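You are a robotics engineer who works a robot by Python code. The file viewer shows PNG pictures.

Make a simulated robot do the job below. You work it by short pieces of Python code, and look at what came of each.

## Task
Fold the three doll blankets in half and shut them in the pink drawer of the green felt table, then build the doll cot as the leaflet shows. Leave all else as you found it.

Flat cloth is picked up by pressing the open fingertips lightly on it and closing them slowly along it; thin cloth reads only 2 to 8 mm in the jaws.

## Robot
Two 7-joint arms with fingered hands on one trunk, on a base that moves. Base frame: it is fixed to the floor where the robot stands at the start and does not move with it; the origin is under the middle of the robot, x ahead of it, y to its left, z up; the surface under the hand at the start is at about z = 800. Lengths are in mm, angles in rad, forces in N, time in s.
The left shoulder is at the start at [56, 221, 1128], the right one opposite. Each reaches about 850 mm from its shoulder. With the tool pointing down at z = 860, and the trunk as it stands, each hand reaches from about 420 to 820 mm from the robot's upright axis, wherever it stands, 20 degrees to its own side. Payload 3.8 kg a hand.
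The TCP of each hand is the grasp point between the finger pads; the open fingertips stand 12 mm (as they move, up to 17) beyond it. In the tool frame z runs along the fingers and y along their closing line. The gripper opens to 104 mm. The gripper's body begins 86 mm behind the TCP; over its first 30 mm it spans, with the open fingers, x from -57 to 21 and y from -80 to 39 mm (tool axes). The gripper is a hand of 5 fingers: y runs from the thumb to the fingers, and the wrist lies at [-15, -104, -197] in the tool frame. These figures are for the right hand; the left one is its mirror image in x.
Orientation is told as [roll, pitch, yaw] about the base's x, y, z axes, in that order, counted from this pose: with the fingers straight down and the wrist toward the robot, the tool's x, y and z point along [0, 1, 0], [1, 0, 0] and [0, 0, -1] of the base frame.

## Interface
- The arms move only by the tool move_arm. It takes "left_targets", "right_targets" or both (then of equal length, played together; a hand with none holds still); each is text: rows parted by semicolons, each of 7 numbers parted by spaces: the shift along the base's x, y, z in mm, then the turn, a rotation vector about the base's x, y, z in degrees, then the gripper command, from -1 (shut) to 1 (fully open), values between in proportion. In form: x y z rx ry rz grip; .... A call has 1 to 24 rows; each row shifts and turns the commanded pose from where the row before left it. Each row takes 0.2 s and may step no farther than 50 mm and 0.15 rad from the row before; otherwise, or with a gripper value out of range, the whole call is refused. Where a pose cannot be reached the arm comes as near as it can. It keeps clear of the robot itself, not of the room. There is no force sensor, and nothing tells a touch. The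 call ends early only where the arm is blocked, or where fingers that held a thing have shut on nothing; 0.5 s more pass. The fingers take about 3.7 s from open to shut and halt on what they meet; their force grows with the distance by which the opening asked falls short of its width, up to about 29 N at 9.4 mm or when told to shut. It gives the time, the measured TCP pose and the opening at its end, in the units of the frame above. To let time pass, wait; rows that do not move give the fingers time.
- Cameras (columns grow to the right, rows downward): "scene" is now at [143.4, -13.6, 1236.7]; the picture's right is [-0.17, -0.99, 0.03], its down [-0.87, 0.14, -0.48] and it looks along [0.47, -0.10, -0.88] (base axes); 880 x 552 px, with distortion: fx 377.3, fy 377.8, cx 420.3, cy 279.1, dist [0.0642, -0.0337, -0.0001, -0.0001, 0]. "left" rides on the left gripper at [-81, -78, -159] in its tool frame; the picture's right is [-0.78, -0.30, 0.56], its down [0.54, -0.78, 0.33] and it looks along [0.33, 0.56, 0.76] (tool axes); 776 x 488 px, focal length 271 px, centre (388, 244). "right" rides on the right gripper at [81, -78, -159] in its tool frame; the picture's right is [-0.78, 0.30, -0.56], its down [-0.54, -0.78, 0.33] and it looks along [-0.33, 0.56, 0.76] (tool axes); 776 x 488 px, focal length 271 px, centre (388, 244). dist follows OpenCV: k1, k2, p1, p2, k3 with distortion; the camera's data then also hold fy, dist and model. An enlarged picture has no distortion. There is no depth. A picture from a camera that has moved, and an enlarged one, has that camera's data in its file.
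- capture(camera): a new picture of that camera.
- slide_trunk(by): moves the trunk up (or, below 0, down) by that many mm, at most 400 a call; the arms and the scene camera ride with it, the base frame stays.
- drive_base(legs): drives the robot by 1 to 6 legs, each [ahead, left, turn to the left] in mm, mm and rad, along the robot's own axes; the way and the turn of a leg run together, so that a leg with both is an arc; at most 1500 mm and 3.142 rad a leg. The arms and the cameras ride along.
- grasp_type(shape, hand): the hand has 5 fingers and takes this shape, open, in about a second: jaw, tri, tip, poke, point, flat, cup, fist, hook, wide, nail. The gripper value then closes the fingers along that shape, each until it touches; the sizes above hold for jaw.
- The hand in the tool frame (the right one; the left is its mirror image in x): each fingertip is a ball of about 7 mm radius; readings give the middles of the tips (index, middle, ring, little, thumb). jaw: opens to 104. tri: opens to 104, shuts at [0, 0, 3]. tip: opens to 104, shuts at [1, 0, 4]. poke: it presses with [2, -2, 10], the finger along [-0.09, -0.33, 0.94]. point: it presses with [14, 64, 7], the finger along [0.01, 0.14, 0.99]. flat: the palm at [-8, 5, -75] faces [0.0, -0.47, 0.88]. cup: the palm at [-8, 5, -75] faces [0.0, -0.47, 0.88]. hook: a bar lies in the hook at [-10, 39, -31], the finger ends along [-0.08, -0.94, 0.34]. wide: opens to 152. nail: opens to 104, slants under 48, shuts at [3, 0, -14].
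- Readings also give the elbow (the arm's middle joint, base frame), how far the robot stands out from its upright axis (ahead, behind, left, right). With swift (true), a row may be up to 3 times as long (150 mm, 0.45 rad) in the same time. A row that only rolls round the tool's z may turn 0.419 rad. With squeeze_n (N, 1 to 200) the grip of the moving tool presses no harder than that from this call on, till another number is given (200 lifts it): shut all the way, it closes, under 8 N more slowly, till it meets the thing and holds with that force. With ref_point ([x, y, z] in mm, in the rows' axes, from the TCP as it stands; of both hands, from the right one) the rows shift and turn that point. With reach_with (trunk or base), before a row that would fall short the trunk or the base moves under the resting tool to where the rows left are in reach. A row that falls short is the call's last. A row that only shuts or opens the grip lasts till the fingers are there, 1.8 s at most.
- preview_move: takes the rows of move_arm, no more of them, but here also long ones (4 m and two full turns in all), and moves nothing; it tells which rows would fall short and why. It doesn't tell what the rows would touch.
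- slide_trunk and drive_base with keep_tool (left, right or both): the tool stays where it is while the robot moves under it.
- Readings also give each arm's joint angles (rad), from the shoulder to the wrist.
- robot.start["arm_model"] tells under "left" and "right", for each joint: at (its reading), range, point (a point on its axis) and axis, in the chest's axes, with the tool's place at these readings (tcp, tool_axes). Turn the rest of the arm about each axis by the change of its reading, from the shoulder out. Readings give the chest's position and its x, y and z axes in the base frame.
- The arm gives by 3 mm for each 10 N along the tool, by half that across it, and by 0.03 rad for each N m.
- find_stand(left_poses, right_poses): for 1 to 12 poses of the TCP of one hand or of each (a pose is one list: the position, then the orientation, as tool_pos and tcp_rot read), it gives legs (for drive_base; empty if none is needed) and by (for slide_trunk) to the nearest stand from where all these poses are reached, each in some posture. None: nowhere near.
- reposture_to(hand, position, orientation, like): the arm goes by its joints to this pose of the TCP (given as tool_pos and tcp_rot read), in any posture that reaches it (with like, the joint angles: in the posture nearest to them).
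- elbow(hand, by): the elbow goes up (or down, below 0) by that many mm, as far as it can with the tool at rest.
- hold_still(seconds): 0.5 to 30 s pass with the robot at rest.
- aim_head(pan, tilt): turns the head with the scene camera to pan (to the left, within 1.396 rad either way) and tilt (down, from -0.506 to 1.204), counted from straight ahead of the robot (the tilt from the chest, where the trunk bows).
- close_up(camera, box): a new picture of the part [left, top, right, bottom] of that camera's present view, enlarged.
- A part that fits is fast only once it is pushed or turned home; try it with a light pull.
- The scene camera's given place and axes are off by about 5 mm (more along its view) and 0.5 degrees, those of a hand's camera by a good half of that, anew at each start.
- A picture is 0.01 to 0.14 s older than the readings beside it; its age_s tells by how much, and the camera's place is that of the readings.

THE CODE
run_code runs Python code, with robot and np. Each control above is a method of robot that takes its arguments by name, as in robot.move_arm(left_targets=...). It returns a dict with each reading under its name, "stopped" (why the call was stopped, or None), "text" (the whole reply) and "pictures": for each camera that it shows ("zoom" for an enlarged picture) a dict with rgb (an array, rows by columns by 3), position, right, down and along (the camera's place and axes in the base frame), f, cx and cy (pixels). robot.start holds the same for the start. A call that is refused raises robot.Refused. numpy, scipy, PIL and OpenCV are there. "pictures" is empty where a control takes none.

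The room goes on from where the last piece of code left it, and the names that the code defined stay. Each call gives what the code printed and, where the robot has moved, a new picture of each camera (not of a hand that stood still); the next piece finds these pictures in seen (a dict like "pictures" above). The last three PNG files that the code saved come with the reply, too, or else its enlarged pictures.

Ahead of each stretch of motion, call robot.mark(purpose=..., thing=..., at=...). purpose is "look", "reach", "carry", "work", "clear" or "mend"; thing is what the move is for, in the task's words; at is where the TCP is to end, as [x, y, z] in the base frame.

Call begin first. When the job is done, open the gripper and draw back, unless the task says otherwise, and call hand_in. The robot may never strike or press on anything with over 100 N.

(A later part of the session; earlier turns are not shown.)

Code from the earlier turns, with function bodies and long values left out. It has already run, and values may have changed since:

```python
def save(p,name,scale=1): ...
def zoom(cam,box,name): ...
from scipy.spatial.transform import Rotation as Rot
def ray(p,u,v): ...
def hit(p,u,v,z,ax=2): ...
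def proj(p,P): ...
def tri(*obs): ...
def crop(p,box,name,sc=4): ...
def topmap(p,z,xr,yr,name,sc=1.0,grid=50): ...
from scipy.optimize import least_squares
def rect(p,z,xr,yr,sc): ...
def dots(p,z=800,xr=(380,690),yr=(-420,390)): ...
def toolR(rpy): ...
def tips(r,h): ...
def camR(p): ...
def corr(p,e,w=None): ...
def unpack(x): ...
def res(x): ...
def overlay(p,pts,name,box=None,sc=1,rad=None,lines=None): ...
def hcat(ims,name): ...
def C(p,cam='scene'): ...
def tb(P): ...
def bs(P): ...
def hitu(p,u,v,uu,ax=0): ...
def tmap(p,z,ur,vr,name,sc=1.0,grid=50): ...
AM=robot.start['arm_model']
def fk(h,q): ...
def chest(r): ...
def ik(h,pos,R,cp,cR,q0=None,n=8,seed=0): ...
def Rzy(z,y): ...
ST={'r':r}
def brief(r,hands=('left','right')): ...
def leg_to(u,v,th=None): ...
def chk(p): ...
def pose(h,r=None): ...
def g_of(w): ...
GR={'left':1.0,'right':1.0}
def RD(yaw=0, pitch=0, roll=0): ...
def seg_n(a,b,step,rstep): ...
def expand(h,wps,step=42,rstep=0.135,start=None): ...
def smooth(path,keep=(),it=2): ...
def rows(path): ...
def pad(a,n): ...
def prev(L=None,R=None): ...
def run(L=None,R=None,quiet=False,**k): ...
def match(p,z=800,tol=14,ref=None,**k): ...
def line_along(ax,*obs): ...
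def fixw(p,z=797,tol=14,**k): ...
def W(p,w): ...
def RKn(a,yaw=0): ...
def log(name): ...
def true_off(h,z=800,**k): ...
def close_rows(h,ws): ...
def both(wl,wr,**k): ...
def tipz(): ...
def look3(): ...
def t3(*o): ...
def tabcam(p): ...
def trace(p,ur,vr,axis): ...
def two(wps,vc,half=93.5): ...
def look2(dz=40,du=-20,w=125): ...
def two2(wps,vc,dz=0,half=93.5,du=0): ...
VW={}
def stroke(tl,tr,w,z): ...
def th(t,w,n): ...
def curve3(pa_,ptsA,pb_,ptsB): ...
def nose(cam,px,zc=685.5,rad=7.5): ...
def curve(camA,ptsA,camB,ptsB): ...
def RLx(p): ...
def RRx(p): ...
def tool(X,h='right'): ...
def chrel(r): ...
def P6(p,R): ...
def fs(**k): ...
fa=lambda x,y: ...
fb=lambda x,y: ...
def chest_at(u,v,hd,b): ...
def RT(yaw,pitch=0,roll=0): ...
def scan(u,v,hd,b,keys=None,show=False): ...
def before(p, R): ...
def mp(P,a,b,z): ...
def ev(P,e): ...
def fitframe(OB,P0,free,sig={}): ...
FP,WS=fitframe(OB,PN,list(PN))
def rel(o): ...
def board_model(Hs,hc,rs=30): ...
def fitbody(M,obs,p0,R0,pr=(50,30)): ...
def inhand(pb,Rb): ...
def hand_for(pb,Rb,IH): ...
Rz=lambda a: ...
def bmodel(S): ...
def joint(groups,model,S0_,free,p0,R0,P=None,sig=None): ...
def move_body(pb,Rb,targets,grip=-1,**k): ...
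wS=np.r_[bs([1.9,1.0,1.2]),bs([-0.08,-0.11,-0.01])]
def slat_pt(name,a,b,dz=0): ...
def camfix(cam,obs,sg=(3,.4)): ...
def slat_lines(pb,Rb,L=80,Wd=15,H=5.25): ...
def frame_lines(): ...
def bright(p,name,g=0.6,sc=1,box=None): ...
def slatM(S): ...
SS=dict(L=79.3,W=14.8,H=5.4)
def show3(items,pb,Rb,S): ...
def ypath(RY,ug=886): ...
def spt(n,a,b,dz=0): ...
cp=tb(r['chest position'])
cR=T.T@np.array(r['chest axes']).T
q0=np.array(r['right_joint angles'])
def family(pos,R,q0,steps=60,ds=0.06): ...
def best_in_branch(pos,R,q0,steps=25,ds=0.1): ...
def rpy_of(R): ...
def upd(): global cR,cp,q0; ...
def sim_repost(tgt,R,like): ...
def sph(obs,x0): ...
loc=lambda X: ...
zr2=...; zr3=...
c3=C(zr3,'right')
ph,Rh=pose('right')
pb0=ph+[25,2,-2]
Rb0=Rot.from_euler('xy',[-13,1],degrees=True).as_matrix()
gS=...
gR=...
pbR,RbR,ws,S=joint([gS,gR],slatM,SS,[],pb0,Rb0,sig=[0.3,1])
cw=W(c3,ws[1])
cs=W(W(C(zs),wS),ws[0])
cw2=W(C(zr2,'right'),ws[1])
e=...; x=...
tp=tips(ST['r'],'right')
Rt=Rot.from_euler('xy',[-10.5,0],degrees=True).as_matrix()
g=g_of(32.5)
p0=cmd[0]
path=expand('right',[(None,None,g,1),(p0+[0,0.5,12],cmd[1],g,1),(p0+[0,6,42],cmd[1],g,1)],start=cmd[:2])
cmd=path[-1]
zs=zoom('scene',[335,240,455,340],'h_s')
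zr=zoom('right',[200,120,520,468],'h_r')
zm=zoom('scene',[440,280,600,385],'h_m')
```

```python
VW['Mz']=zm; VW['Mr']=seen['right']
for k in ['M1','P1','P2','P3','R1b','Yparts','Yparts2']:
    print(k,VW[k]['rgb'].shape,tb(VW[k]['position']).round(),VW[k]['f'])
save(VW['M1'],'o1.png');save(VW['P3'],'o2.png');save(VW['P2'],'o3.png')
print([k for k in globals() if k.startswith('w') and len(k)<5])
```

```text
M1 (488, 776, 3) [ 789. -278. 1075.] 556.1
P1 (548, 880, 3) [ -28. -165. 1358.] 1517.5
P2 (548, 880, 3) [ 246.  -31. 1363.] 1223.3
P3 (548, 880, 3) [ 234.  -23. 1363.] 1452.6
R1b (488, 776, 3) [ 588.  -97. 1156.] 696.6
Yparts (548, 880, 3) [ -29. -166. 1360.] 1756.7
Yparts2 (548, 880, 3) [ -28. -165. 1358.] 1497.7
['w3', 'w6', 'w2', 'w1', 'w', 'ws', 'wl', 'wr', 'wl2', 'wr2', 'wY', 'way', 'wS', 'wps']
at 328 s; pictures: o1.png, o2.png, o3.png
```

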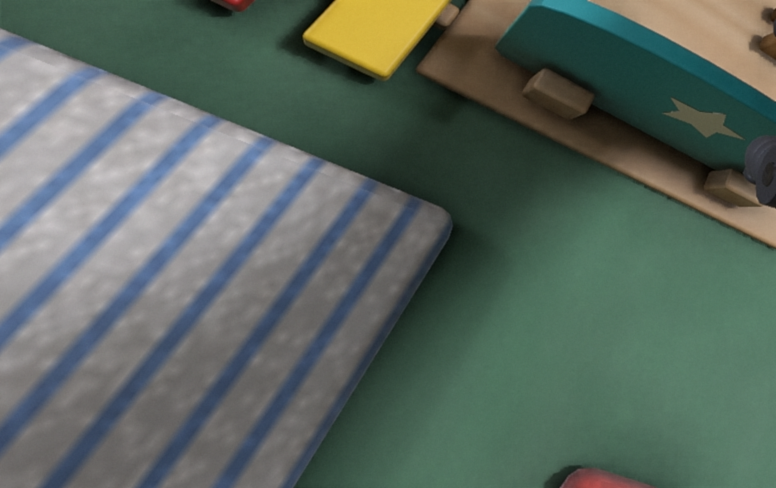

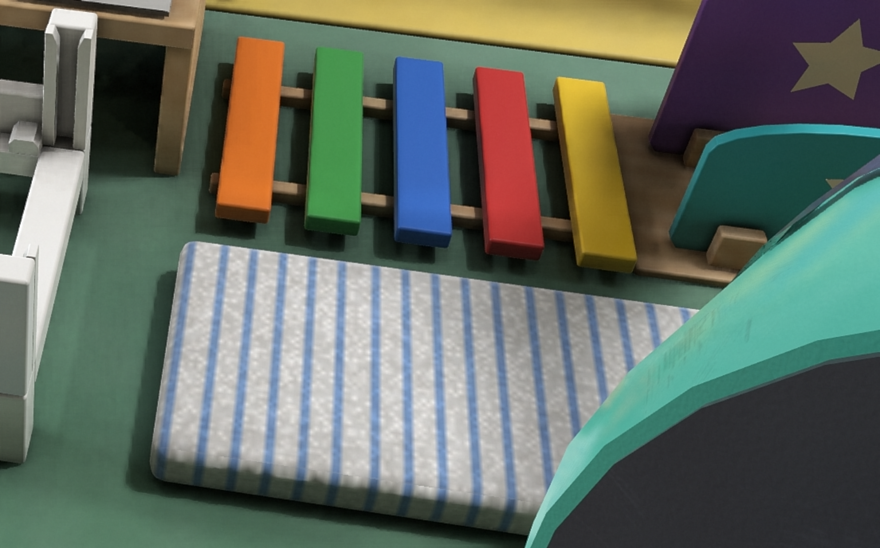

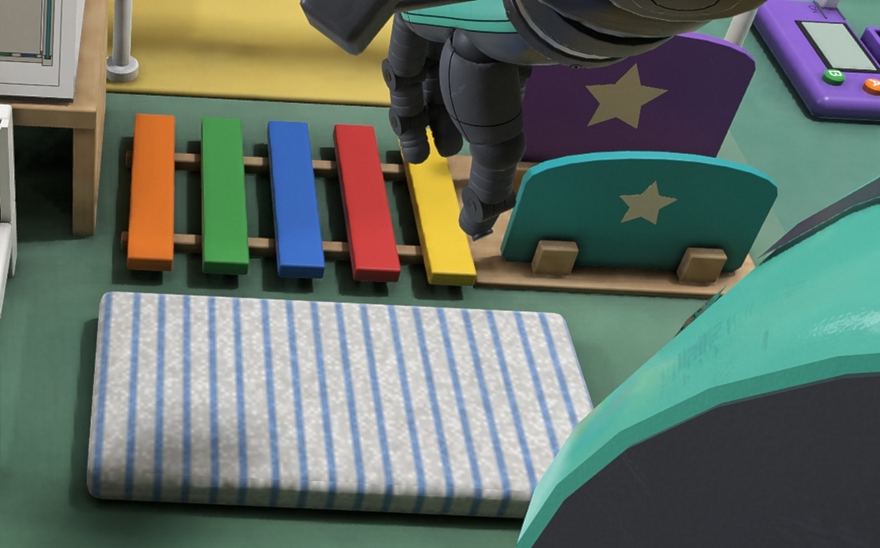

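```python
save(VW['P1'],'o1.png');save(VW['R1b'],'o2.png');save(VW['L1'],'o3.png')
```

```text
at 328 s; pictures: o1.png, o2.png, o3.png
```

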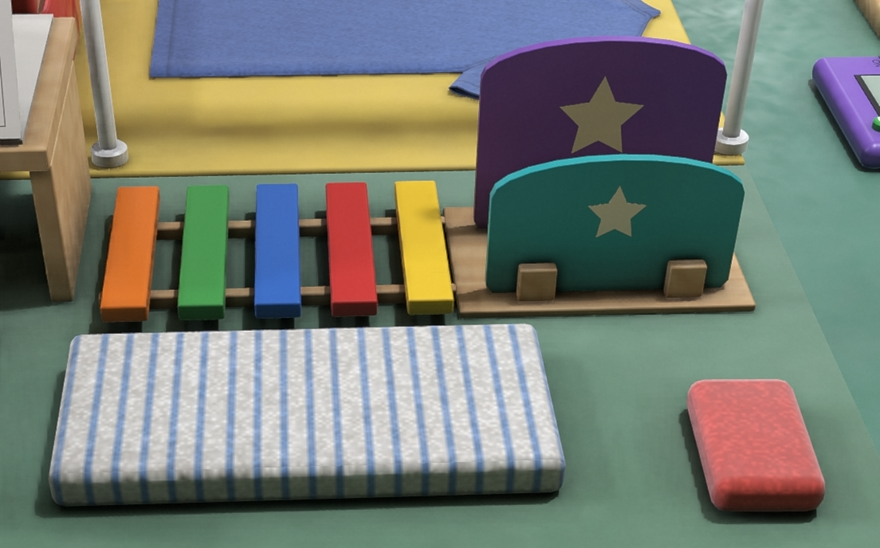

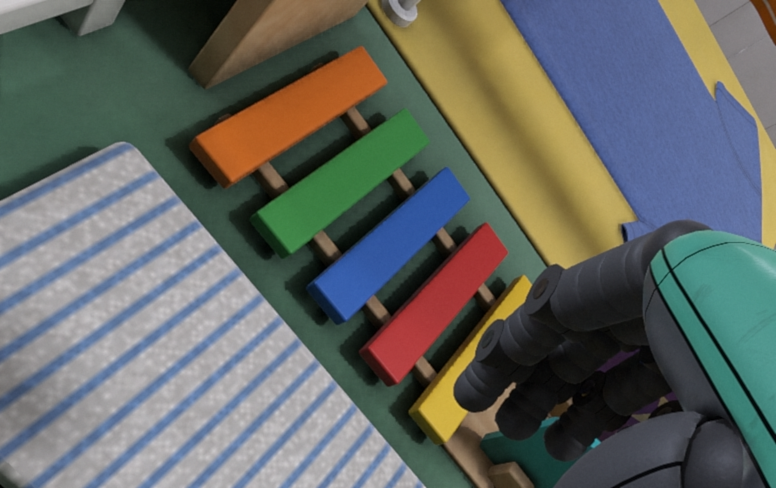

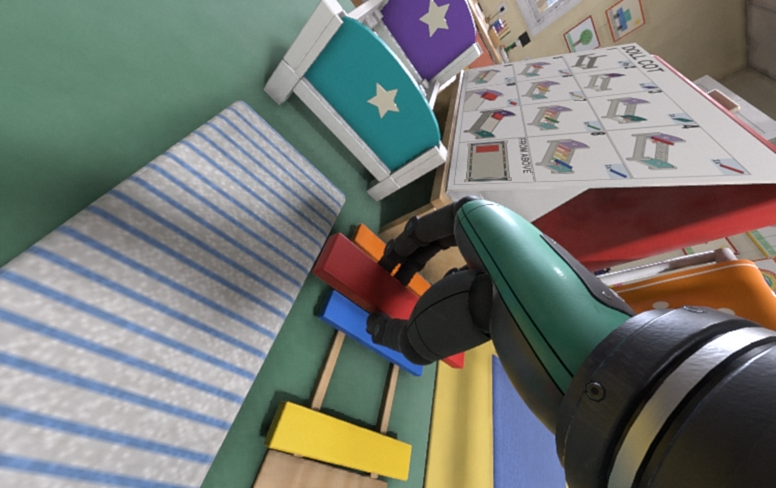

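```python
def fix(c,obs,sg=(4,.5)):
    f=lambda w:np.r_[np.concatenate([(proj(W(c,w),P)-[a,b])/1.2 for P,a,b in obs]),w[:3]/sg[0],w[3:]/sg[1]]
    so=least_squares(f,np.zeros(6),loss='soft_l1');print('fix res',np.abs(so.fun[:-6]*1.2).max().round(1),so.x.round(1));return W(c,so.x)
cP1=fix(C(VW['P1']),[(slat_pt('orange',-1,1),101,308),(slat_pt('orange',-1,-1),148,307),(slat_pt('orange',1,1),119,187),(slat_pt('yellow',-1,-1),453,300),(slat_pt('yellow',1,-1),435,181),(slat_pt('blue',-1,1),254,304),(bs([874.7,-5.2,799.4]),73,300)],sg=(10,.5))
cM1=fix(C(VW['M1'],'right'),[(slat_pt('yellow',-1,1),302,37),(slat_pt('yellow',-1,-1),387,76)],sg=(3,.3))
cL1=fix(C(VW['L1'],'right'),[(spt('blue',-1,1),334,290),(spt('yellow',-1,1),286,402),(spt('yellow',1,-1),409,479),(spt('yellow',1,1),411,447),(ev(FP,'-Do,-Lh-pw,0'),264,91),(ev(FP,'Do,-Lh-pw,0'),379,200),(ev(FP,'Do,-Lh-pw,zf'),446,155)],sg=(3,.3))
cR1=fix(C(VW['R1b'],'right'),[(slat_pt('orange',-1,1),197,138),(slat_pt('orange',1,1),362,45),(slat_pt('orange',1,-1),387,83),(slat_pt('red',-1,-1),398,383),(slat_pt('red',1,-1),508,257)],sg=(5,.4))
cMz=W(C(VW['Mz']),wS)
def rbox_sd(P,x):
    c=np.array([x[0],x[1],799.4+x[5]/2]);q=np.abs((P-c)@Rz(x[2]))-(np.array([x[3],x[4],x[5]])/2-x[6])
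    return np.linalg.norm(np.maximum(q,0),axis=-1)+np.minimum(q.max(-1),0)-x[6]
def fit_rbox(obs,x0,prior=None):
    rays=[]
    for c,L in obs:
        for a,b in L:
            o,d=ray(c,a,b);o=tb(o);d=tb(d);t=(np.linspace(790,850,241)-o[2])/d[2];rays.append(o+t[:,None]*d)
    R_=np.array(rays)
    f=lambda x:np.r_[rbox_sd(R_,x).min(1),(x-x0)/np.array(prior or [30,30,5,30,30,10,3])]
    so=least_squares(f,np.array(x0,float),loss='soft_l1',diff_step=None,x_scale=1.0);print(so.x.round(1),so.fun[:-7].round(1));return so.x
obsM=[(cP1,[(120,333),(300,328),(500,324),(532,326),(546,380),(564,460),(558,490),(500,494),(300,500),(90,505),(55,502),(50,470),(62,390),(73,338)]),
 (cM1,[(0,28),(200,111),(420,199),(449,213),(452,230),(400,320),(297,487)]),
 (cL1,[(0,267),(120,183),(225,108),(241,101),(256,109),(300,151),(341,190),(346,201),(300,290),(202,487)]),
 (cR1,[(0,201),(105,149),(124,142),(136,149),(250,283),(425,487)]),
 (cMz,[(160,92),(400,123),(740,170),(127,93),(107,235),(91,390),(97,412),(160,425),(500,476)])]
MB=fit_rbox(obsM,[722,-160,0,140,300,25,6])
PB=fit_rbox([(cP1,[(710,380),(780,380),(791,384),(805,425),(824,485),(818,506),(790,511),(730,510),(714,503),(700,460),(686,400),(693,383)]),(cM1,[(560,487),(570,473),(582,467),(610,474),(650,486)])],[685,-415,0,90,60,25,8])
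```

```text
fix res 1.2 [ 4.9 -2.3 -1.   0.   0.   0.2]
fix res 1.1 [ 1.1  1.3  2.5  0.1 -0.1 -0. ]
fix res 3.8 [ 1.9  0.6  2.1 -0.1  0.1  0.8]
fix res 3.9 [-1.1  2.   1.6  0.3 -0.2 -0.1]
[ 728.  -162.8   -0.   148.2  298.    22.9    5.7] [-0.1  0.5  0.1 -0.5 -0.2  0.3  1.   1.6  1.9  1.5  0.5 -0.3  0.4 -0.5  0.6  0.1  0.3 -0.4 -0.8  0.3  0.3 -0.1 -0.5 -0.3 -1.9  1.9  1.2  0.6  0.9 -0.   1.
  0.2 -0.4 -1.2 -1.4 -1.3 -0.3 -0.3  0.5  0.4 -0.4  0.1  0.3 -0.6 -0.4 -0.5]
[ 685.1 -429.6   -1.   101.4   60.4   19.9   -0.9] [-0.2 -0.6  0.7  0.2 -0.3 -0.5  0.9  0.1 -0.2  0.5  0.3 -1.4 -0.5 -1.4  0.9  1.   0.7]
at 328 s; pictures: none, as the robot has not moved
```

```python
zr=zoom('right',[70,370,350,488],'m_r'); bright(zr,'m_r.png',0.7)
zr2=zoom('right',[180,270,510,488],'m_r2'); bright(zr2,'m_r2.png',0.7)
zm2=zoom('scene',[445,290,505,372],'m_s'); bright(zm2,'m_s.png',0.7)
```

```text
at 328 s; pictures: m_r.png, m_r2.png, m_s.png
```

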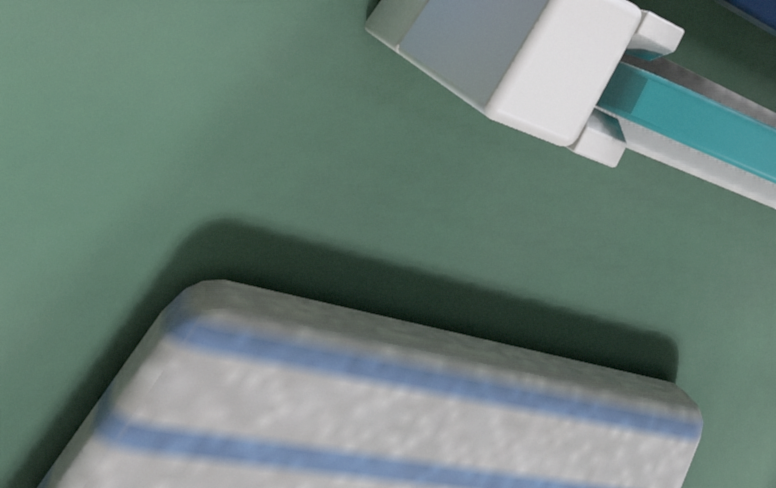

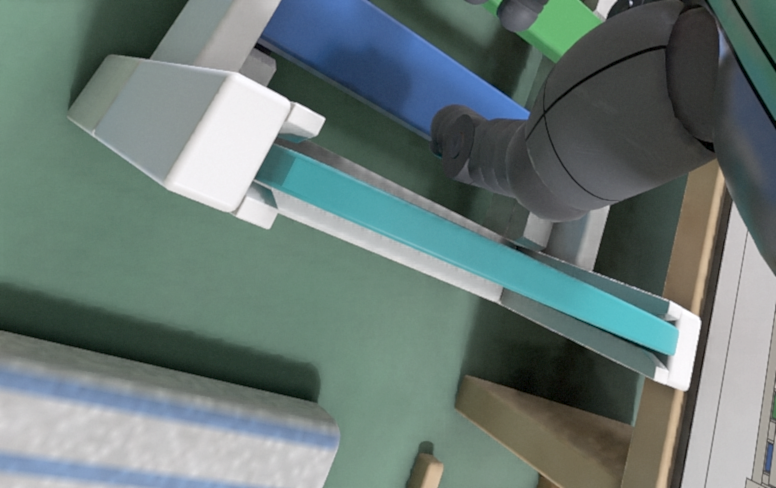

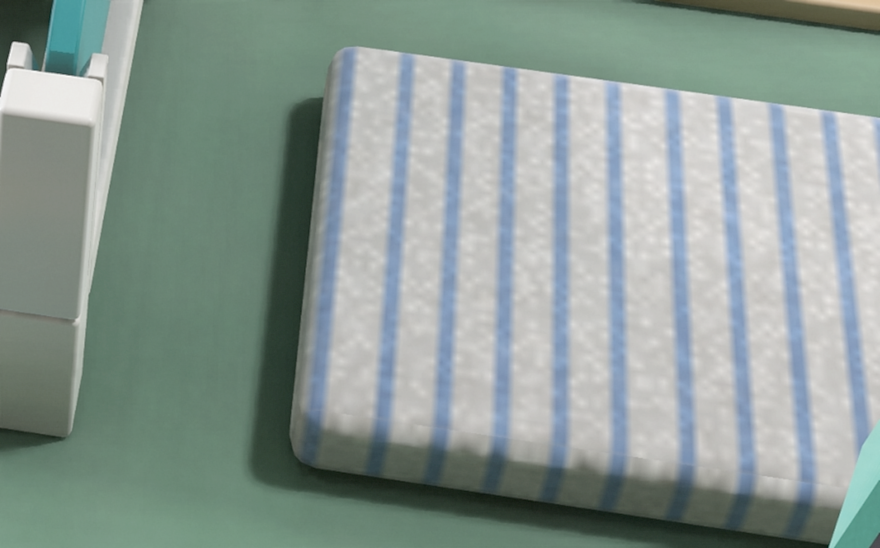

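```python
c2=C(zr2,'right')
obs=[(ev(FP,'-Do,-Lh+pw,zf'),230,70),(ev(FP,'-Do,-Lh-pw,zf'),163,187),(ev(FP,'-Dc,-Lh+pw,zf'),326,119),(ev(FP,'-Dc,-Lh-pw,zf'),268,229),(ev(FP,'-Do,-Lh+pw,0'),107,54),(ev(FP,'-Do,-Lh-pw,0'),66,118),(ev(FP,'Do,-Lh+pw,zf'),701,316),(ev(FP,'Do,-Lh-pw,zf'),688,392),(bs([875,-5.2,799.4]),454,407)]
w=camfix(c2,obs);cMr=W(C(zr,'right'),w);cMs=W(C(zm2),wS)
def rbox_sd2(P,x):
    c=np.array([x[0],x[1],x[7]+x[5]/2]);q=np.abs((P-c)@Rz(x[2]))-(np.array([x[3],x[4],x[5]])/2-x[6])
    return np.linalg.norm(np.maximum(q,0),axis=-1)+np.minimum(q.max(-1),0)-x[6]
def fit_rbox2(obs,x0,prior,zr_=(790,850)):
    rays=[]
    for c,L in obs:
        for a,b in L:
            o,d=ray(c,a,b);o=tb(o);d=tb(d);t=(np.linspace(*zr_,601)-o[2])/d[2];rays.append(o+t[:,None]*d)
    R_=np.array(rays)
    f=lambda x:np.r_[rbox_sd2(R_,x).min(1),(x-x0)/np.array(prior)]
    so=least_squares(f,np.array(x0,float),loss='soft_l1');print(so.x.round(1),'cost',round(so.cost,1));print(so.fun[:-8].round(1));return so.x
obsM2=obsM[:4]+[(cMs,[(360,47),(600,80),(870,117),(335,53),(323,90),(308,250),(290,435),(296,460),(315,468),(500,497),(820,542)]),
 (cMr,[(38,487),(100,398),(165,307),(185,287),(205,280),(230,281),(450,332),(672,381),(698,404),(703,425),(682,487)])]
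MB=fit_rbox2(obsM2,[728,-163,0,148,298,23,6,799.4],[30,30,5,30,30,10,3,20])
MB0=fit_rbox2(obsM2,[728,-163,0,148,298,23,6,799.4],[30,30,5,30,30,10,3,.01])
```

```text
res 4.3 shift at TCP [0.3 1.8 0.9]
[ 728.1 -162.9    0.   148.   298.4   27.7    8.4  796.3] cost 9.1
[-0.4  0.1 -0.4 -0.1 -0.3  0.1  1.   0.5  0.7  0.2  1.  -0.2  0.5  0.1  0.6  0.   0.1  0.1 -0.3  0.1  0.1  0.3 -0.1  0.  -1.   1.8  1.   0.4  1.2  0.2  1.1
  0.3 -0.4 -0.4 -1.2 -1.1 -0.2 -0.  -0.1 -0.1  0.5  0.5  0.1  0.   0.1 -1.  -0.6 -1.4  0.1  0.2  0.   0.2 -0.3 -0.8 -1.  -0.7 -0.4 -0.3  0.1]
[ 727.8 -162.9    0.   148.1  298.    23.4    6.3  799.4] cost 12.6
[-0.   0.4 -0.  -0.4 -0.2  0.2  1.3  1.9  2.1  1.6  0.9 -0.1  0.6 -0.3  0.8  0.2  0.3 -0.3 -0.7  0.3  0.2 -0.1 -0.6 -0.5 -1.7  1.9  1.2  0.6  1.2  0.1  1.
  0.3 -0.3 -0.9 -1.2 -1.1 -0.2  0.1  0.1  0.1 -0.1  0.7  0.4  0.3  0.  -0.2  0.1 -0.6 -0.1  0.  -0.1 -0.3 -0.6 -0.2 -0.5 -0.2 -0.9 -0.7  0.2]
at 328 s; pictures: none, as the robot has not moved
```

```python
upd()
R0_=RD(0,0,0);g=g_of(60)
wps=[((727,112,945),cmd[1],g_of(33),1),((727,100,985),RD(82,7,-10),g_of(36),1),((727,-20,985),RD(45,3,-5),g),((728,-140,940),RD(8,0,0),g_of(95)),((728,-157,900),R0_,1.0)]
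path=smooth(expand('right',wps,start=cmd[:2]),keep=(1,),it=1)
for p in path: print(p[0].round(),round(p[2],2))
full=path+expand('right',[((728,-157,800),R0_,1,2)],start=path[-1][:2])[1:]
q=prev(R=full)
for nm,pos,R in [('pick',(728,-157,800),R0_),('mid',(740,50,975),R0_),('over',(754,227,975),R0_),('place',(754,227,870),R0_),('pillow',(685,-425,812),R0_),('pillow r',(685,-425,812),RD(0,0,15)),('pillow y90',(685,-430,812),RD(90,0,0)),('pil place',(754,335,895),R0_),('pil place',(754,335,895),RD(0,0,15))]:
    o=ik('right',pos,R,cp,cR,q0,n=6);print(nm,[(a,b,list(c)) for a,b,c,d in o[:2]])
```

```text
[728. 107. 901.] -0.38
[727. 112. 945.] -0.37
[727.  97. 975.] -0.31
[727.  76. 985.] -0.22
[727.  52. 985.] -0.12
[727.  28. 985.] -0.03
[727.   4. 985.] 0.06
[727. -20. 983.] 0.15
[727. -44. 976.] 0.29
[727. -68. 967.] 0.42
[728. -92. 958.] 0.56
[ 728. -116.  949.] 0.69
[ 728. -136.  937.] 0.83
[ 728. -148.  920.] 0.91
[ 728. -157.  900.] 1.0
right hand would fall short: row 7 (row 7: joint 2, 7 at its end (1 is at the shoulder); short by 11.0 mm and 0.07 rad; another posture of the arm reaches the last pose; with reach_with the robot looks for a place from which the rows are in reach)
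right fingertips at the last pose, as now bent (base frame): [[732.0, -230.0, 794.0], [728.0, -248.0, 795.0], [697.0, -260.0, 859.0], [695.0, -272.0, 864.0], [683.0, -233.0, 796.0]]
pick [(np.float64(0.0), np.float64(0.47), [np.float64(0.05), np.float64(1.89), np.float64(-1.02), np.float64(2.05), np.float64(0.19), np.float64(-0.67), np.float64(2.31)]), (np.float64(0.0), np.float64(0.47), [np.float64(-0.05), np.float64(1.92), np.float64(-0.95), np.float64(2.05), np.float64(0.17), np.float64(-0.67), np.float64(2.36)])]
mid [(np.float64(0.0), np.float64(0.41), [np.float64(-0.36), np.float64(1.92), np.float64(0.15), np.float64(2.1), np.float64(1.0), np.float64(-1.19), np.float64(1.76)]), (np.float64(0.0), np.float64(0.41), [np.float64(-0.33), np.float64(2.04), np.float64(0.06), np.float64(2.1), np.float64(1.06), np.float64(-1.09), np.float64(1.82)])]
over [(np.float64(0.0), np.float64(0.38), [np.float64(1.25), np.float64(0.84), np.float64(-1.17), np.float64(1.56), np.float64(0.66), np.float64(-1.62), np.float64(1.48)]), (np.float64(0.0), np.float64(0.12), [np.float64(-1.02), np.float64(2.45), np.float64(0.74), np.float64(1.56), np.float64(1.27), np.float64(-1.15), np.float64(1.8)])]
place [(np.float64(0.0), np.float64(0.52), [np.float64(0.95), np.float64(0.74), np.float64(-1.0), np.float64(1.45), np.float64(0.43), np.float64(-1.49), np.float64(1.47)]), (np.float64(0.0), np.float64(0.45), [np.float64(0.74), np.float64(0.58), np.float64(-0.63), np.float64(1.45), np.float64(0.18), np.float64(-1.55), np.float64(1.27)])]
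pillow [(np.float64(0.0), np.float64(0.57), [np.float64(0.07), np.float64(2.0), np.float64(-1.75), np.float64(1.74), np.float64(1.96), np.float64(0.63), np.float64(0.53)]), (np.float64(0.0), np.float64(0.21), [np.float64(1.29), np.float64(2.35), np.float64(-2.23), np.float64(1.74), np.float64(0.32), np.float64(-0.04), np.float64(1.49)])]
pillow r [(np.float64(0.0), np.float64(0.69), [np.float64(-0.2), np.float64(1.87), np.float64(-1.68), np.float64(1.54), np.float64(1.72), np.float64(0.95), np.float64(1.03)]), (np.float64(0.0), np.float64(0.69), [np.float64(-0.15), np.float64(1.87), np.float64(-1.72), np.float64(1.54), np.float64(1.7), np.float64(0.93), np.float64(1.02)])]
pillow y90 [(np.float64(0.0), np.float64(0.63), [np.float64(-0.21), np.float64(1.67), np.float64(-1.57), np.float64(0.9), np.float64(0.74), np.float64(1.37), np.float64(0.42)]), (np.float64(0.0), np.float64(0.63), [np.float64(-0.21), np.float64(1.67), np.float64(-1.57), np.float64(0.9), np.float64(0.74), np.float64(1.37), np.float64(0.42)])]
pil place [(np.float64(0.0), np.float64(0.63), [np.float64(1.32), np.float64(0.41), np.float64(-1.35), np.float64(0.95), np.float64(0.63), np.float64(-1.38), np.float64(1.49)]), (np.float64(64.7), np.float64(0.0), [np.float64(-1.15), np.float64(2.57), np.float64(0.71), np.float64(1.43), np.float64(1.21), np.float64(-0.87), np.float64(1.93)])]
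pil place [(np.float64(0.0), np.float64(0.73), [np.float64(1.09), np.float64(0.56), np.float64(-1.08), np.float64(1.23), np.float64(0.45), np.float64(-1.27), np.float64(1.6)]), (np.float64(0.0), np.float64(0.7), [np.float64(1.01), np.float64(0.51), np.float64(-0.91), np.float64(1.23), np.float64(0.35), np.float64(-1.3), np.float64(1.53)])]
at 328 s; pictures: scene
```

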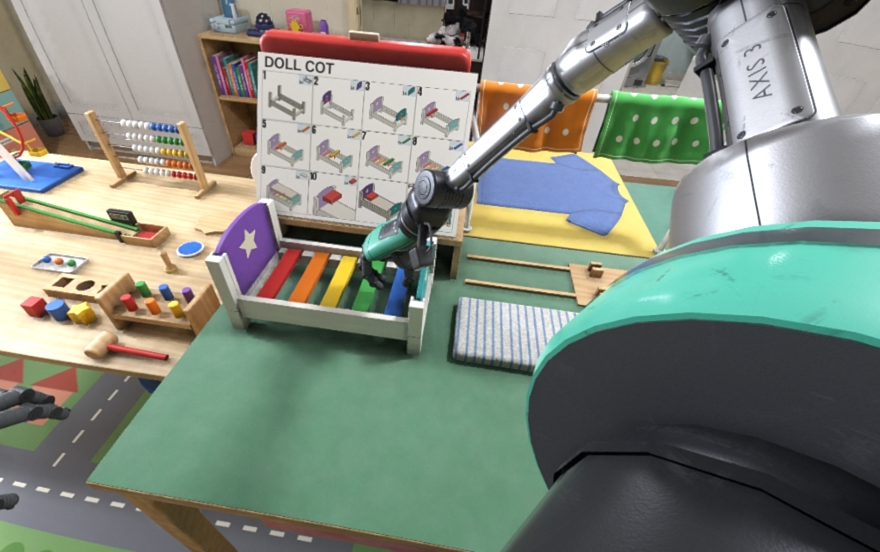

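```python
def solve_q(tgt,R,like,wt=2):
    pl=cR.T@(np.array(tgt)-cp);Rl=cR.T@R
    def f(q):
        p,Rq,_=fk('right',q);return np.r_[(p-pl),200*Rot.from_matrix(Rq@Rl.T).as_rotvec(),wt*(q-like)]
    return least_squares(f,np.array(like,float)).x
qa=solve_q((727,60,990),RD(82,7,-10),q0);print(qa.round(2))
family((728,-157,880),R0_,solve_q((728,-157,880),R0_,np.array([0.05,1.89,-1.02,2.05,0.19,-0.67,2.31])),steps=25,ds=0.1)
for like in ([0.05,1.89,-1.02,2.05,0.19,-0.67,2.31],[0.4,1.5,-0.9,2.1,0.2,-1.1,1.9],[0.5,1.2,-0.7,2.1,0.2,-1.4,1.6]):
    qt=solve_q((728,-157,880),R0_,np.array(like))
    print(qt.round(2),[ (cp+cR@fk('right',qa+(qt-qa)*t)[0]).round().tolist() for t in np.linspace(0,1,7)],(cp+cR@fk('right',qt)[2][3]).round())
```

```text
[-0.22  2.43 -0.31  1.97 -0.34  0.27  2.15]
[-0.98  2.96 -0.84  2.21 -0.55 -0.74  4.14] marg -1.14 [ 545.    7. 1343.] 0.0
[-0.76  2.76 -0.79  2.21 -0.43 -0.62  3.78] marg -0.77 [ 556.  -62. 1380.] 0.0
[-0.57  2.59 -0.78  2.21 -0.25 -0.54  3.39] marg -0.39 [ 557. -129. 1397.] 0.0
[-0.38  2.44 -0.81  2.21 -0.04 -0.52  3.01] marg -0.01 [ 551. -188. 1398.] 0.0
[-0.17  2.3  -0.88  2.21  0.17 -0.53  2.64] marg 0.26 [ 540. -243. 1388.] 0.0
[ 0.1   2.18 -1.01  2.21  0.34 -0.57  2.3 ] marg 0.30 [ 525. -294. 1367.] 0.0
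[ 0.42  2.1  -1.2   2.21  0.46 -0.64  2.02] marg 0.30 [ 507. -336. 1338.] 0.0
[ 0.77  2.05 -1.45  2.21  0.54 -0.72  1.79] marg 0.30 [ 488. -368. 1305.] 0.0
[ 1.14  2.05 -1.71  2.21  0.58 -0.8   1.6 ] marg 0.30 [ 469. -391. 1268.] 0.0
[ 1.51  2.1  -1.96  2.21  0.59 -0.9   1.41] marg 0.30 [ 446. -407. 1224.] 0.0
[ 1.88  2.22 -2.18  2.21  0.58 -1.01  1.2 ] marg 0.30 [ 418. -414. 1166.] 0.0
[ 0.1   2.18 -1.01  2.21  0.34 -0.57  2.3 ] [[727.0, 60.0, 990.0], [740.0, 38.0, 979.0], [751.0, 10.0, 965.0], [759.0, -25.0, 949.0], [759.0, -65.0, 928.0], [750.0, -110.0, 905.0], [728.0, -157.0, 880.0]] [ 525. -294. 1367.]
[ 0.42  2.1  -1.21  2.21  0.46 -0.65  2.01] [[727.0, 60.0, 990.0], [751.0, 34.0, 991.0], [770.0, 1.0, 985.0], [781.0, -38.0, 971.0], [779.0, -80.0, 947.0], [762.0, -121.0, 916.0], [728.0, -157.0, 880.0]] [ 507. -337. 1338.]
[ 0.54  2.08 -1.29  2.21  0.49 -0.67  1.93] [[727.0, 60.0, 990.0], [755.0, 32.0, 995.0], [777.0, -3.0, 992.0], [788.0, -44.0, 978.0], [785.0, -87.0, 953.0], [766.0, -126.0, 919.0], [728.0, -157.0, 880.0]] [ 501. -348. 1327.]
at 328 s; pictures: none, as the robot has not moved
```

```python
lo,hi=np.array(AM['right']['range']).T
def fam(pos,R,q0,steps=45,ds=0.12):
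    pl=cR.T@(np.array(pos)-cp);Rl=cR.T@R
    def f(q):
        p,Rq,_=fk('right',q);return np.r_[(p-pl),200*Rot.from_matrix(Rq@Rl.T).as_rotvec()]
    def jac(q):
        p,Rq,J=fk('right',q);f0=f(q);return np.array([(f(q+1e-5*e)-f0)/1e-5 for e in np.eye(7)]).T
    q=q0.copy()
    for _ in range(25):
        e=f(q)
        if np.abs(e).max()<.01:break
        d=np.linalg.pinv(jac(q))@e;q=q-d*min(1,0.2/max(1e-9,np.abs(d).max()))
    qs=q;res=[]
    for sg in(1,-1):
        q=qs.copy();J=jac(q);n0=sg*np.linalg.svd(J)[2][-1];o=[]
        for i in range(steps):
            n=np.linalg.svd(J)[2][-1];n*=np.sign(n@n0);n0=n;q=q+ds*n;J=jac(q);Ji=np.linalg.pinv(J)
            for _ in range(2): q=q-Ji@f(q)
            if np.min(np.minimum(q-lo,hi-q))<0 and i>3 : break
            o.append(q.copy())
        res.append(o)
    Q=np.array(res[0][::-1]+[qs]+res[1]);m=np.min(np.minimum(Q-lo,hi-Q),axis=1);return Q,m
q=np.array([0.42,2.1,-1.21,2.21,0.46,-0.65,2.01])
for pos in [(728,-157,800),(728,-157,900),(735,-140,965),(745,-60,975),(754,20,975),(754,100,975),(754,170,975),(754,227,975),(754,227,920),(754,227,870)]:
    Q,m=fam(pos,R0_,q);ok=np.where(m>0)[0];i=np.argmax(m[:]-0.02*np.linalg.norm(Q-q,axis=1));q=Q[i]
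    E_=lambda q:(cp+cR@fk('right',q)[2][3]).round()
    print(pos,'best',q.round(2),m[i].round(2),E_(q),'ends',Q[ok[0]].round(1),E_(Q[ok[0]]),Q[ok[-1]].round(1),E_(Q[ok[-1]]))
```

```text
(728, -157, 800) best [ 0.43  1.85 -1.33  2.05  0.24 -0.7   2.14] 0.47 [ 537. -335. 1270.] ends [-0.7  2.2 -0.6  2.  -0.  -0.6  3. ] [ 591. -199. 1324.] [ 2.4  2.6 -2.5  2.   0.3 -1.   0.9] [ 362. -368. 1037.]
(728, -157, 900) best [ 0.44  2.16 -1.19  2.24  0.54 -0.63  1.96] 0.27 [ 496. -337. 1352.] ends [-0.3  2.5 -0.9  2.2  0.  -0.5  2.9] [ 536. -197. 1414.] [ 2.4  2.5 -2.3  2.2  0.5 -1.3  0.8] [ 369. -375. 1049.]
(735, -140, 965) best [ 0.38  2.34 -1.    2.29  0.85 -0.58  1.8 ] 0.23 [ 471. -319. 1399.] ends [ 0.   2.6 -0.9  2.3  0.5 -0.4  2.4] [ 484. -230. 1448.] [ 2.7  2.6 -2.3  2.3  0.5 -1.6  0.6] [ 399. -330. 1007.]
(745, -60, 975) best [ 0.24  2.18 -0.66  2.23  1.   -0.82  1.76] 0.28 [ 513. -303. 1372.] ends [-0.1  2.5 -0.6  2.2  0.9 -0.5  2.1] [ 503. -205. 1442.] [ 2.9  2.4 -2.6  2.2  0.4 -1.7  0.8] [ 461. -302. 1016.]
(754, 20, 975) best [-0.18  2.15 -0.17  2.1   1.08 -0.93  1.83] 0.41 [ 557. -248. 1361.] ends [-0.3  2.5 -0.3  2.1  1.2 -0.6  2.1] [ 528. -162. 1428.] [ 2.4  1.6 -2.5  2.1  0.8 -1.4  1.5] [ 563. -310. 1209.]
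(754, 100, 975) best [-0.67  2.07  0.44  1.94  1.09 -1.15  1.79] 0.48 [ 594. -208. 1312.] ends [-0.5  2.5  0.   1.9  1.3 -0.7  2. ] [ 550. -126. 1405.] [-1.1  1.9  1.   1.9  0.9 -1.4  1.7] [ 601. -233. 1243.]
(754, 170, 975) best [-0.85  2.31  0.58  1.76  1.22 -1.11  1.84] 0.25 [ 597. -132. 1325.] ends [-0.7  2.5  0.3  1.8  1.4 -0.9  1.9] [ 569.  -94. 1373.] [-1.1  2.1  1.   1.8  1.  -1.3  1.7] [ 613. -158. 1266.]
(754, 227, 975) best [-1.02  2.44  0.74  1.56  1.27 -1.15  1.8 ] 0.12 [ 597.  -83. 1309.] ends [-1.1  2.4  0.9  1.6  1.2 -1.2  1.8] [ 605.  -94. 1286.] [-0.9  2.5  0.6  1.6  1.4 -1.1  1.8] [ 585.  -69. 1331.]
(754, 227, 920) best [-1.09  2.52  0.64  1.52  1.25 -1.03  1.9 ] 0.04 [ 594.  -59. 1297.] ends [-1.1  2.5  0.6  1.5  1.3 -1.   1.9] [ 594.  -59. 1297.] [-1.1  2.5  0.7  1.5  1.2 -1.1  1.9] [ 600.  -66. 1286.]
Traceback (most recent call last):
  File "code253", line 27, in <module>
    print(pos,'best',q.round(2),m[i].round(2),E_(q),'ends',Q[ok[0]].round(1),E_(Q[ok[0]]),Q[ok[-1]].round(1),E_(Q[ok[-1]]))
                                                             ~~^^^
IndexError: index 0 is out of bounds for axis 0 with size 0
at 328 s; pictures: none, as the robot has not moved
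```

```python
def track(poses,R,q):
    for pos in poses:
        Q,m=fam(pos,R,q);ok=np.where(m>0)[0]
        E_=lambda q:(cp+cR@fk('right',q)[2][3]).round()
        if len(ok)==0: print(pos,'none',m.max().round(2));continue
        i=np.argmax(m[:]-0.05*np.linalg.norm(Q-q,axis=1));q=Q[i]
        print(pos,'best',q.round(2),m[i].round(2),E_(q),'ends',Q[ok[0]].round(1),E_(Q[ok[0]]),Q[ok[-1]].round(1),E_(Q[ok[-1]]))
print('roll 12');track([(728,-160,800),(735,-140,965),(754,20,975),(754,170,975),(754,224,975),(754,224,920),(754,224,870)],RD(0,0,12),np.array([0.42,2.1,-1.21,2.21,0.46,-0.65,2.01]))
print('low, back');track([(754,227,870),(754,227,975),(754,170,975),(754,100,975),(754,60,975),(754,20,975),(745,-60,975)],R0_,np.array([0.95,0.74,-1.0,1.45,0.43,-1.49,1.47]))
```

```text
roll 12
(728, -160, 800) best [ 0.64  1.89 -1.6   2.   -0.08 -0.48  2.48] 0.51 [ 521. -352. 1272.] ends [-0.1  2.  -1.   2.  -0.3 -0.5  3. ] [ 557. -298. 1302.] [ 2.3  2.5 -2.5  2.   0.6 -0.8  0.9] [ 354. -389. 1065.]
(735, -140, 965) best [ 0.66  2.31 -1.25  2.26  0.82 -0.42  1.75] 0.25 [ 445. -360. 1371.] ends [ 0.1  2.5 -1.   2.3 -0.1 -0.2  3. ] [ 476. -262. 1438.] [ 2.5  2.5 -2.1  2.3  0.8 -1.3  0.7] [ 375. -370. 1043.]
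(754, 20, 975) best [ 0.79  1.76 -0.96  2.16  0.88 -1.04  1.67] 0.36 [ 542. -334. 1253.] ends [ 2.5  1.9 -2.5  2.2  0.8 -1.3  1.4] [ 527. -341. 1151.] [-0.2  2.5 -0.4  2.2  0.8 -0.4  2.4] [ 522. -183. 1430.]
(754, 170, 975) best [ 1.28  1.2  -1.3   1.87  0.77 -1.35  1.68] 0.65 [ 606. -212. 1179.] ends [ 2.3  1.  -2.5  1.9  1.  -1.   2. ] [ 603. -182. 1299.] [ 0.7 -0.4  0.5  1.9 -0.6 -1.5  0.2] [ 367.   56. 1005.]
(754, 224, 975) best [ 1.66  1.02 -1.75  1.71  0.88 -1.27  1.79] 0.73 [ 617. -155. 1217.] ends [ 0.7 -0.3  0.4  1.7 -0.7 -1.5  0.4] [ 378.   61. 1012.] [ 2.2  0.8 -2.5  1.7  1.1 -1.   2. ] [ 600. -120. 1316.]
(754, 224, 920) best [ 1.51  1.   -1.7   1.66  0.78 -1.21  1.84] 0.8 [ 616. -149. 1190.] ends [ 2.1  0.7 -2.6  1.7  1.1 -0.9  2.1] [ 603.  -98. 1298.] [ 0.6 -0.4  0.5  1.7 -0.6 -1.3  0.4] [364.  48. 998.]
(754, 224, 870) best [ 1.36  0.96 -1.65  1.59  0.68 -1.15  1.88] 0.86 [ 612. -142. 1163.] ends [ 2.   0.7 -2.5  1.6  1.  -0.9  2.2] [ 607.  -84. 1267.] [ 0.6 -0.4  0.5  1.6 -0.6 -1.2  0.4] [354.  40. 990.]
low, back
(754, 227, 870) best [ 1.48  0.81 -1.78  1.45  0.82 -1.29  1.75] 0.72 [ 611.  -96. 1177.] ends [ 1.9  0.6 -2.5  1.5  1.2 -1.   2. ] [ 594.  -40. 1272.] [ 0.7 -0.4  0.5  1.5 -0.9 -1.2  0.5] [ 365.   58. 1007.]
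(754, 227, 975) best [ 1.77  0.86 -1.88  1.56  1.   -1.4   1.68] 0.61 [ 615. -109. 1237.] ends [ 2.2  0.6 -2.5  1.6  1.4 -1.1  1.8] [ 587.  -71. 1328.] [ 0.8 -0.4  0.4  1.6 -0.9 -1.5  0.4] [ 385.   76. 1031.]
(754, 170, 975) best [ 1.81  1.05 -1.9   1.75  0.96 -1.4   1.68] 0.61 [ 615. -166. 1237.] ends [ 0.7 -0.4  0.5  1.8 -0.9 -1.5  0.2] [ 371.   69. 1019.] [ 2.2  0.9 -2.5  1.8  1.2 -1.2  1.8] [ 601. -138. 1314.]
(754, 100, 975) best [ 1.84  1.3  -1.93  1.94  0.9  -1.4   1.63] 0.57 [ 601. -236. 1230.] ends [ 0.7 -0.4  0.6  1.9 -0.8 -1.5  0. ] [ 366.   58. 1007.] [ 2.4  1.2 -2.5  1.9  1.  -1.2  1.7] [ 598. -220. 1286.]
(754, 60, 975) best [ 1.86  1.44 -1.94  2.03  0.87 -1.39  1.58] 0.48 [ 585. -274. 1222.] ends [ 0.7 -0.4  0.7  2.  -0.7 -1.5 -0.1] [370.  48. 999.] [ 2.4  1.4 -2.6  2.   0.9 -1.3  1.6] [ 586. -267. 1254.]
(754, 20, 975) best [ 1.87  1.59 -1.94  2.1   0.85 -1.37  1.5 ] 0.41 [ 563. -310. 1213.] ends [-0.3  2.5 -0.3  2.1  1.2 -0.6  2. ] [ 531. -172. 1424.] [ 2.5  1.6 -2.5  2.1  0.8 -1.4  1.5] [ 563. -310. 1209.]
(745, -60, 975) best [ 1.88  1.9  -1.92  2.23  0.81 -1.32  1.32] 0.28 [ 502. -373. 1193.] ends [ 2.9  2.4 -2.6  2.2  0.4 -1.7  0.8] [ 462. -306. 1020.] [-0.1  2.6 -0.6  2.2  0.9 -0.5  2.1] [ 502. -201. 1444.]
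at 328 s; pictures: none, as the robot has not moved
```

```python
RM=RD(0,0,5)
for st,Rs in [((727,60,990),RD(82,7,-10)),((725,-50,985),RD(70,5,-6)),((715,-90,975),RD(60,3,-3))]:
    qa=solve_q(st,Rs,q0)
    for like in ([1.14,2.05,-1.71,2.21,0.58,-0.8,1.6],[1.5,2.1,-1.96,2.21,0.59,-0.9,1.41]):
        qt=solve_q((728,-158,880),RM,np.array(like))
        print(st,qa.round(2),qt.round(2));print('   ',[(cp+cR@fk('right',qa+(qt-qa)*t)[0]).round().astype(int).tolist() for t in np.linspace(0,1,7)],(cp+cR@fk('right',qt)[2][3]).round())
```

```text
(727, 60, 990) [-0.22  2.43 -0.31  1.97 -0.34  0.27  2.15] [ 1.16  2.1  -1.75  2.2   0.57 -0.69  1.63]
    [[727, 60, 990], [774, 14, 1018], [806, -41, 1029], [818, -96, 1018], [808, -139, 983], [778, -160, 933], [728, -158, 880]] [ 457. -397. 1271.]
(727, 60, 990) [-0.22  2.43 -0.31  1.97 -0.34  0.27  2.15] [ 1.51  2.15 -1.97  2.2   0.62 -0.78  1.41]
    [[727, 60, 990], [788, 5, 1036], [826, -64, 1059], [838, -132, 1047], [823, -177, 1004], [785, -186, 941], [728, -158, 880]] [ 433. -413. 1225.]
(725, -50, 985) [ 0.13  2.37 -0.75  2.07 -0.24  0.28  2.01] [ 1.16  2.1  -1.75  2.2   0.57 -0.69  1.63]
    [[725, -50, 985], [754, -67, 993], [774, -92, 992], [784, -119, 978], [779, -141, 952], [760, -155, 917], [728, -158, 880]] [ 457. -397. 1271.]
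(725, -50, 985) [ 0.13  2.37 -0.75  2.07 -0.24  0.28  2.01] [ 1.51  2.15 -1.97  2.2   0.62 -0.78  1.41]
    [[725, -50, 985], [764, -76, 1005], [791, -111, 1011], [801, -146, 997], [793, -169, 966], [768, -174, 923], [728, -158, 880]] [ 433. -413. 1225.]
(715, -90, 975) [ 0.28  2.37 -0.96  2.13 -0.19  0.22  2.01] [ 1.16  2.1  -1.75  2.2   0.57 -0.69  1.63]
    [[715, -90, 975], [740, -99, 978], [759, -115, 974], [768, -132, 960], [766, -147, 938], [752, -156, 910], [728, -158, 880]] [ 457. -397. 1271.]
(715, -90, 975) [ 0.28  2.37 -0.96  2.13 -0.19  0.22  2.01] [ 1.51  2.15 -1.97  2.2   0.62 -0.78  1.41]
    [[715, -90, 975], [750, -107, 988], [773, -132, 989], [783, -155, 975], [778, -170, 949], [759, -172, 915], [728, -158, 880]] [ 433. -413. 1225.]
at 328 s; pictures: none, as the robot has not moved
```

```python
robot.mark(purpose='reach',thing='mattress',at=list(bs([728,-158,800])))
wps=[((727,112,945),cmd[1],g_of(33),1),((727,100,985),RD(85,7,-10),g_of(40),1),((725,-30,988),RD(72,5,-6),g_of(80)),((715,-90,975),RD(60,3,-3),1.0)]
path=smooth(expand('right',wps,start=cmd[:2]),keep=(1,),it=1)
q=prev(R=path)
if 'every row is in reach' in q['text']:
    r=run(R=path); upd()
    r=robot.grasp_type(shape='wide',hand='right'); GR['right']=1.0; brief(r,['right']); print(r['right_fingertips'])
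    qt=sim_repost((728,-158,870),RM,np.array([1.3,2.1,-1.85,2.2,0.58,-0.75,1.55]))
```

```text
every row is in reach
right fingertips at the last pose, as now bent (base frame): [[708.0, -144.0, 968.0], [722.0, -155.0, 970.0], [716.0, -184.0, 1036.0], [726.0, -191.0, 1042.0], [687.0, -188.0, 973.0]]
t 329.9 stopped None base [130.4, -34.2, 0.763] tb [133.4 -19.7]
right uvz [715.4 -90.9 974.9] rot [-0.05, 0.046, 0.934] w 95.5 q [0.325, 2.356, -0.976, 2.136, -0.309, 0.227, 2.114] elb [ 476. -308. 1406.]
  err right [ 0.4 -0.9 -0.1] [ 0.4 -0.1 -0.2]
t 330.9 stopped None base [130.4, -34.2, 0.763] tb [133.4 -19.7]
right uvz [715.6 -90.3 975. ] rot [-0.052, 0.051, 0.935] w 148.4 q [0.316, 2.358, -0.97, 2.136, -0.309, 0.229, 2.117] elb [ 476. -307. 1407.]
[[6.0, 82.9, -13.0], [-11.3, 82.5, -10.9], [-27.7, 74.7, -11.9], [-46.5, 69.8, -29.4], [-0.9, -82.6, -14.2]]
(728, -158, 870) [ 1.31  2.09 -1.88  2.18  0.55 -0.72  1.58] 0.0 [[716.0, -91.0, 976.0], [743.0, -100.0, 981.0], [764.0, -116.0, 977.0], [774.0, -135.0, 962.0], [772.0, -151.0, 937.0], [756.0, -159.0, 904.0], [728.0, -158.0, 870.0]]
at 331 s; pictures: scene, right
```

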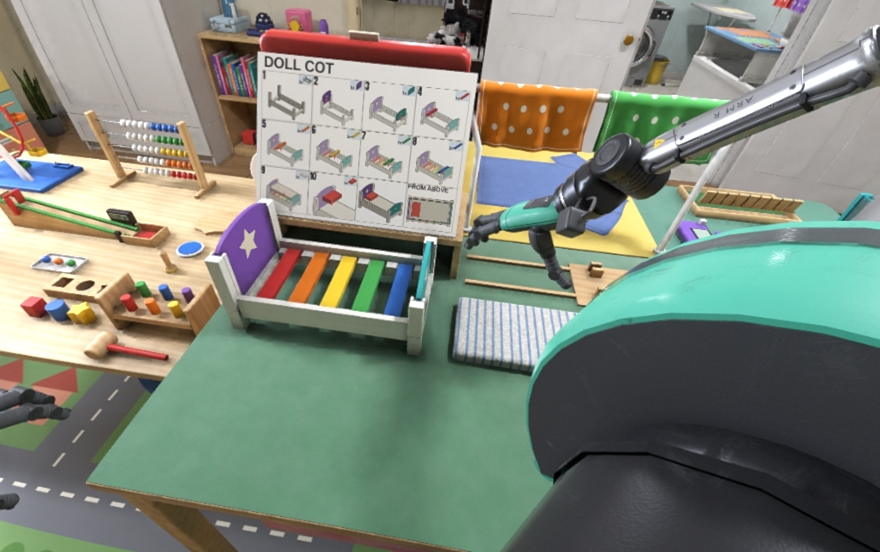

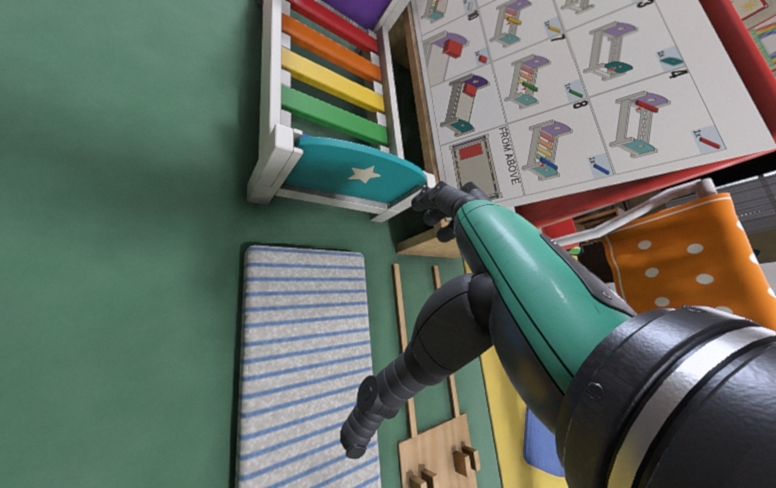

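```python
TW=[np.array(r['right_fingertips'])]
RM=RD(5,-1,-17);RMh=RD(5,-8,-17)
track([(728,-161,802),(735,-140,965),(754,20,975),(754,170,975),(754,223,975),(754,223,872)],RM,np.array([1.3,2.0,-1.85,2.05,0.5,-0.9,1.5]))
qt=sim_repost((722,-161,850),RMh,np.array([1.3,2.0,-1.85,2.1,0.58,-0.9,1.5]))
print((cp+cR@fk('right',qt)[2][3]).round())
for R_ in (RM,RMh): print((TW[0]@R_.T).round(1))
```

```text
(728, -161, 802) best [ 1.26  1.75 -1.99  2.06  0.34 -1.06  1.64] 0.45 [ 529. -352. 1217.] ends [-0.9  2.5 -0.5  2.1  0.3 -0.7  2.9] [ 595.  -91. 1320.] [ 2.   1.9 -2.6  2.1  0.3 -1.1  1.4] [ 492. -377. 1168.]
(735, -140, 965) best [ 1.42  1.99 -1.62  2.3   0.73 -1.32  1.19] 0.21 [ 478. -390. 1237.] ends [-0.1  2.6 -0.7  2.3  0.8 -0.6  2. ] [ 500. -204. 1445.] [ 2.8  2.5 -2.5  2.3  0.2 -1.7  0.5] [ 420. -314. 1002.]
(754, 20, 975) best [ 1.96  1.4  -2.07  2.03  0.84 -1.56  1.39] 0.45 [ 590. -265. 1229.] ends [ 0.6 -0.4  0.6  2.  -0.9 -1.5 -0.3] [363.  43. 993.] [ 2.3  1.3 -2.5  2.   0.9 -1.5  1.4] [ 590. -258. 1257.]
(754, 170, 975) best [ 1.86  0.86 -2.01  1.61  1.02 -1.54  1.5 ] 0.47 [ 614. -113. 1252.] ends [ 2.2  0.7 -2.5  1.6  1.3 -1.3  1.6] [ 593.  -82. 1321.] [ 0.8 -0.4  0.4  1.6 -1.1 -1.5  0.1] [ 373.   75. 1027.]
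(754, 223, 975) best [ 1.87  0.66 -2.06  1.4   1.12 -1.49  1.49] 0.5 [ 602.  -56. 1260.] ends [ 0.9 -0.4  0.4  1.4 -1.1 -1.5  0.2] [ 385.   89. 1048.] [ 2.1  0.5 -2.5  1.4  1.5 -1.2  1.6] [ 572.  -24. 1323.]
(754, 223, 872) best [ 1.58  0.62 -1.95  1.28  0.94 -1.41  1.55] 0.6 [ 599.  -43. 1192.] ends [ 0.7 -0.4  0.4  1.3 -1.1 -1.3  0.4] [ 378.   66. 1018.] [ 1.9  0.4 -2.5  1.3  1.3 -1.1  1.7] [ 577.    1. 1260.]
(722, -161, 850) [ 1.26  1.88 -1.94  2.23  0.22 -1.16  1.68] 0.0 [[716.0, -91.0, 976.0], [746.0, -98.0, 968.0], [766.0, -112.0, 952.0], [774.0, -127.0, 929.0], [768.0, -141.0, 901.0], [749.0, -152.0, 872.0], [722.0, -161.0, 850.0]]
[ 504. -373. 1232.]
[[ 81.6  16.7  12.1]
 [ 82.6  -0.4  15.2]
 [ 76.1 -16.4  20.8]
 [ 71.9 -29.7  42.9]
 [-82.8  -3.9  12.4]]
[[ 79.5  16.5  22.1]
 [ 80.1  -0.6  25.1]
 [ 73.  -16.7  29.7]
 [ 66.2 -30.2  51. ]
 [-83.7  -4.    2.2]]
at 331 s; pictures: none, as the robot has not moved
```

```python
r=robot.reposture_to(hand='right',position=[float(x) for x in bs([724,-161,845])],orientation=[float(x) for x in rpy_of(RMh)],like=[float(x) for x in qt]); brief(r,['right'])
TW.append(np.array(r['right_fingertips']));print(r['right_fingertips'])
zs=zoom('scene',[440,240,600,385],'h_s')
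zr=zoom('right',[200,120,600,488],'h_r')
bright(zs,'h_s.png',0.75);bright(zr,'h_r.png',0.7)
```

```text
t 333.1 stopped None base [130.4, -34.1, 0.763] tb [133.3 -19.6]
right uvz [ 723.7 -160.8  844.7] rot [-0.293, -0.141, -0.026] w 151.5 q [1.178, 1.862, -1.881, 2.222, 0.216, -1.15, 1.714] elb [ 509. -368. 1235.]
[[6.7, 83.4, -14.3], [-11.2, 82.6, -12.9], [-27.7, 82.4, -17.1], [-45.9, 76.5, -39.0], [0.1, -83.7, -15.5]]
at 333 s; pictures: scene, right, h_s.png, h_r.png
```

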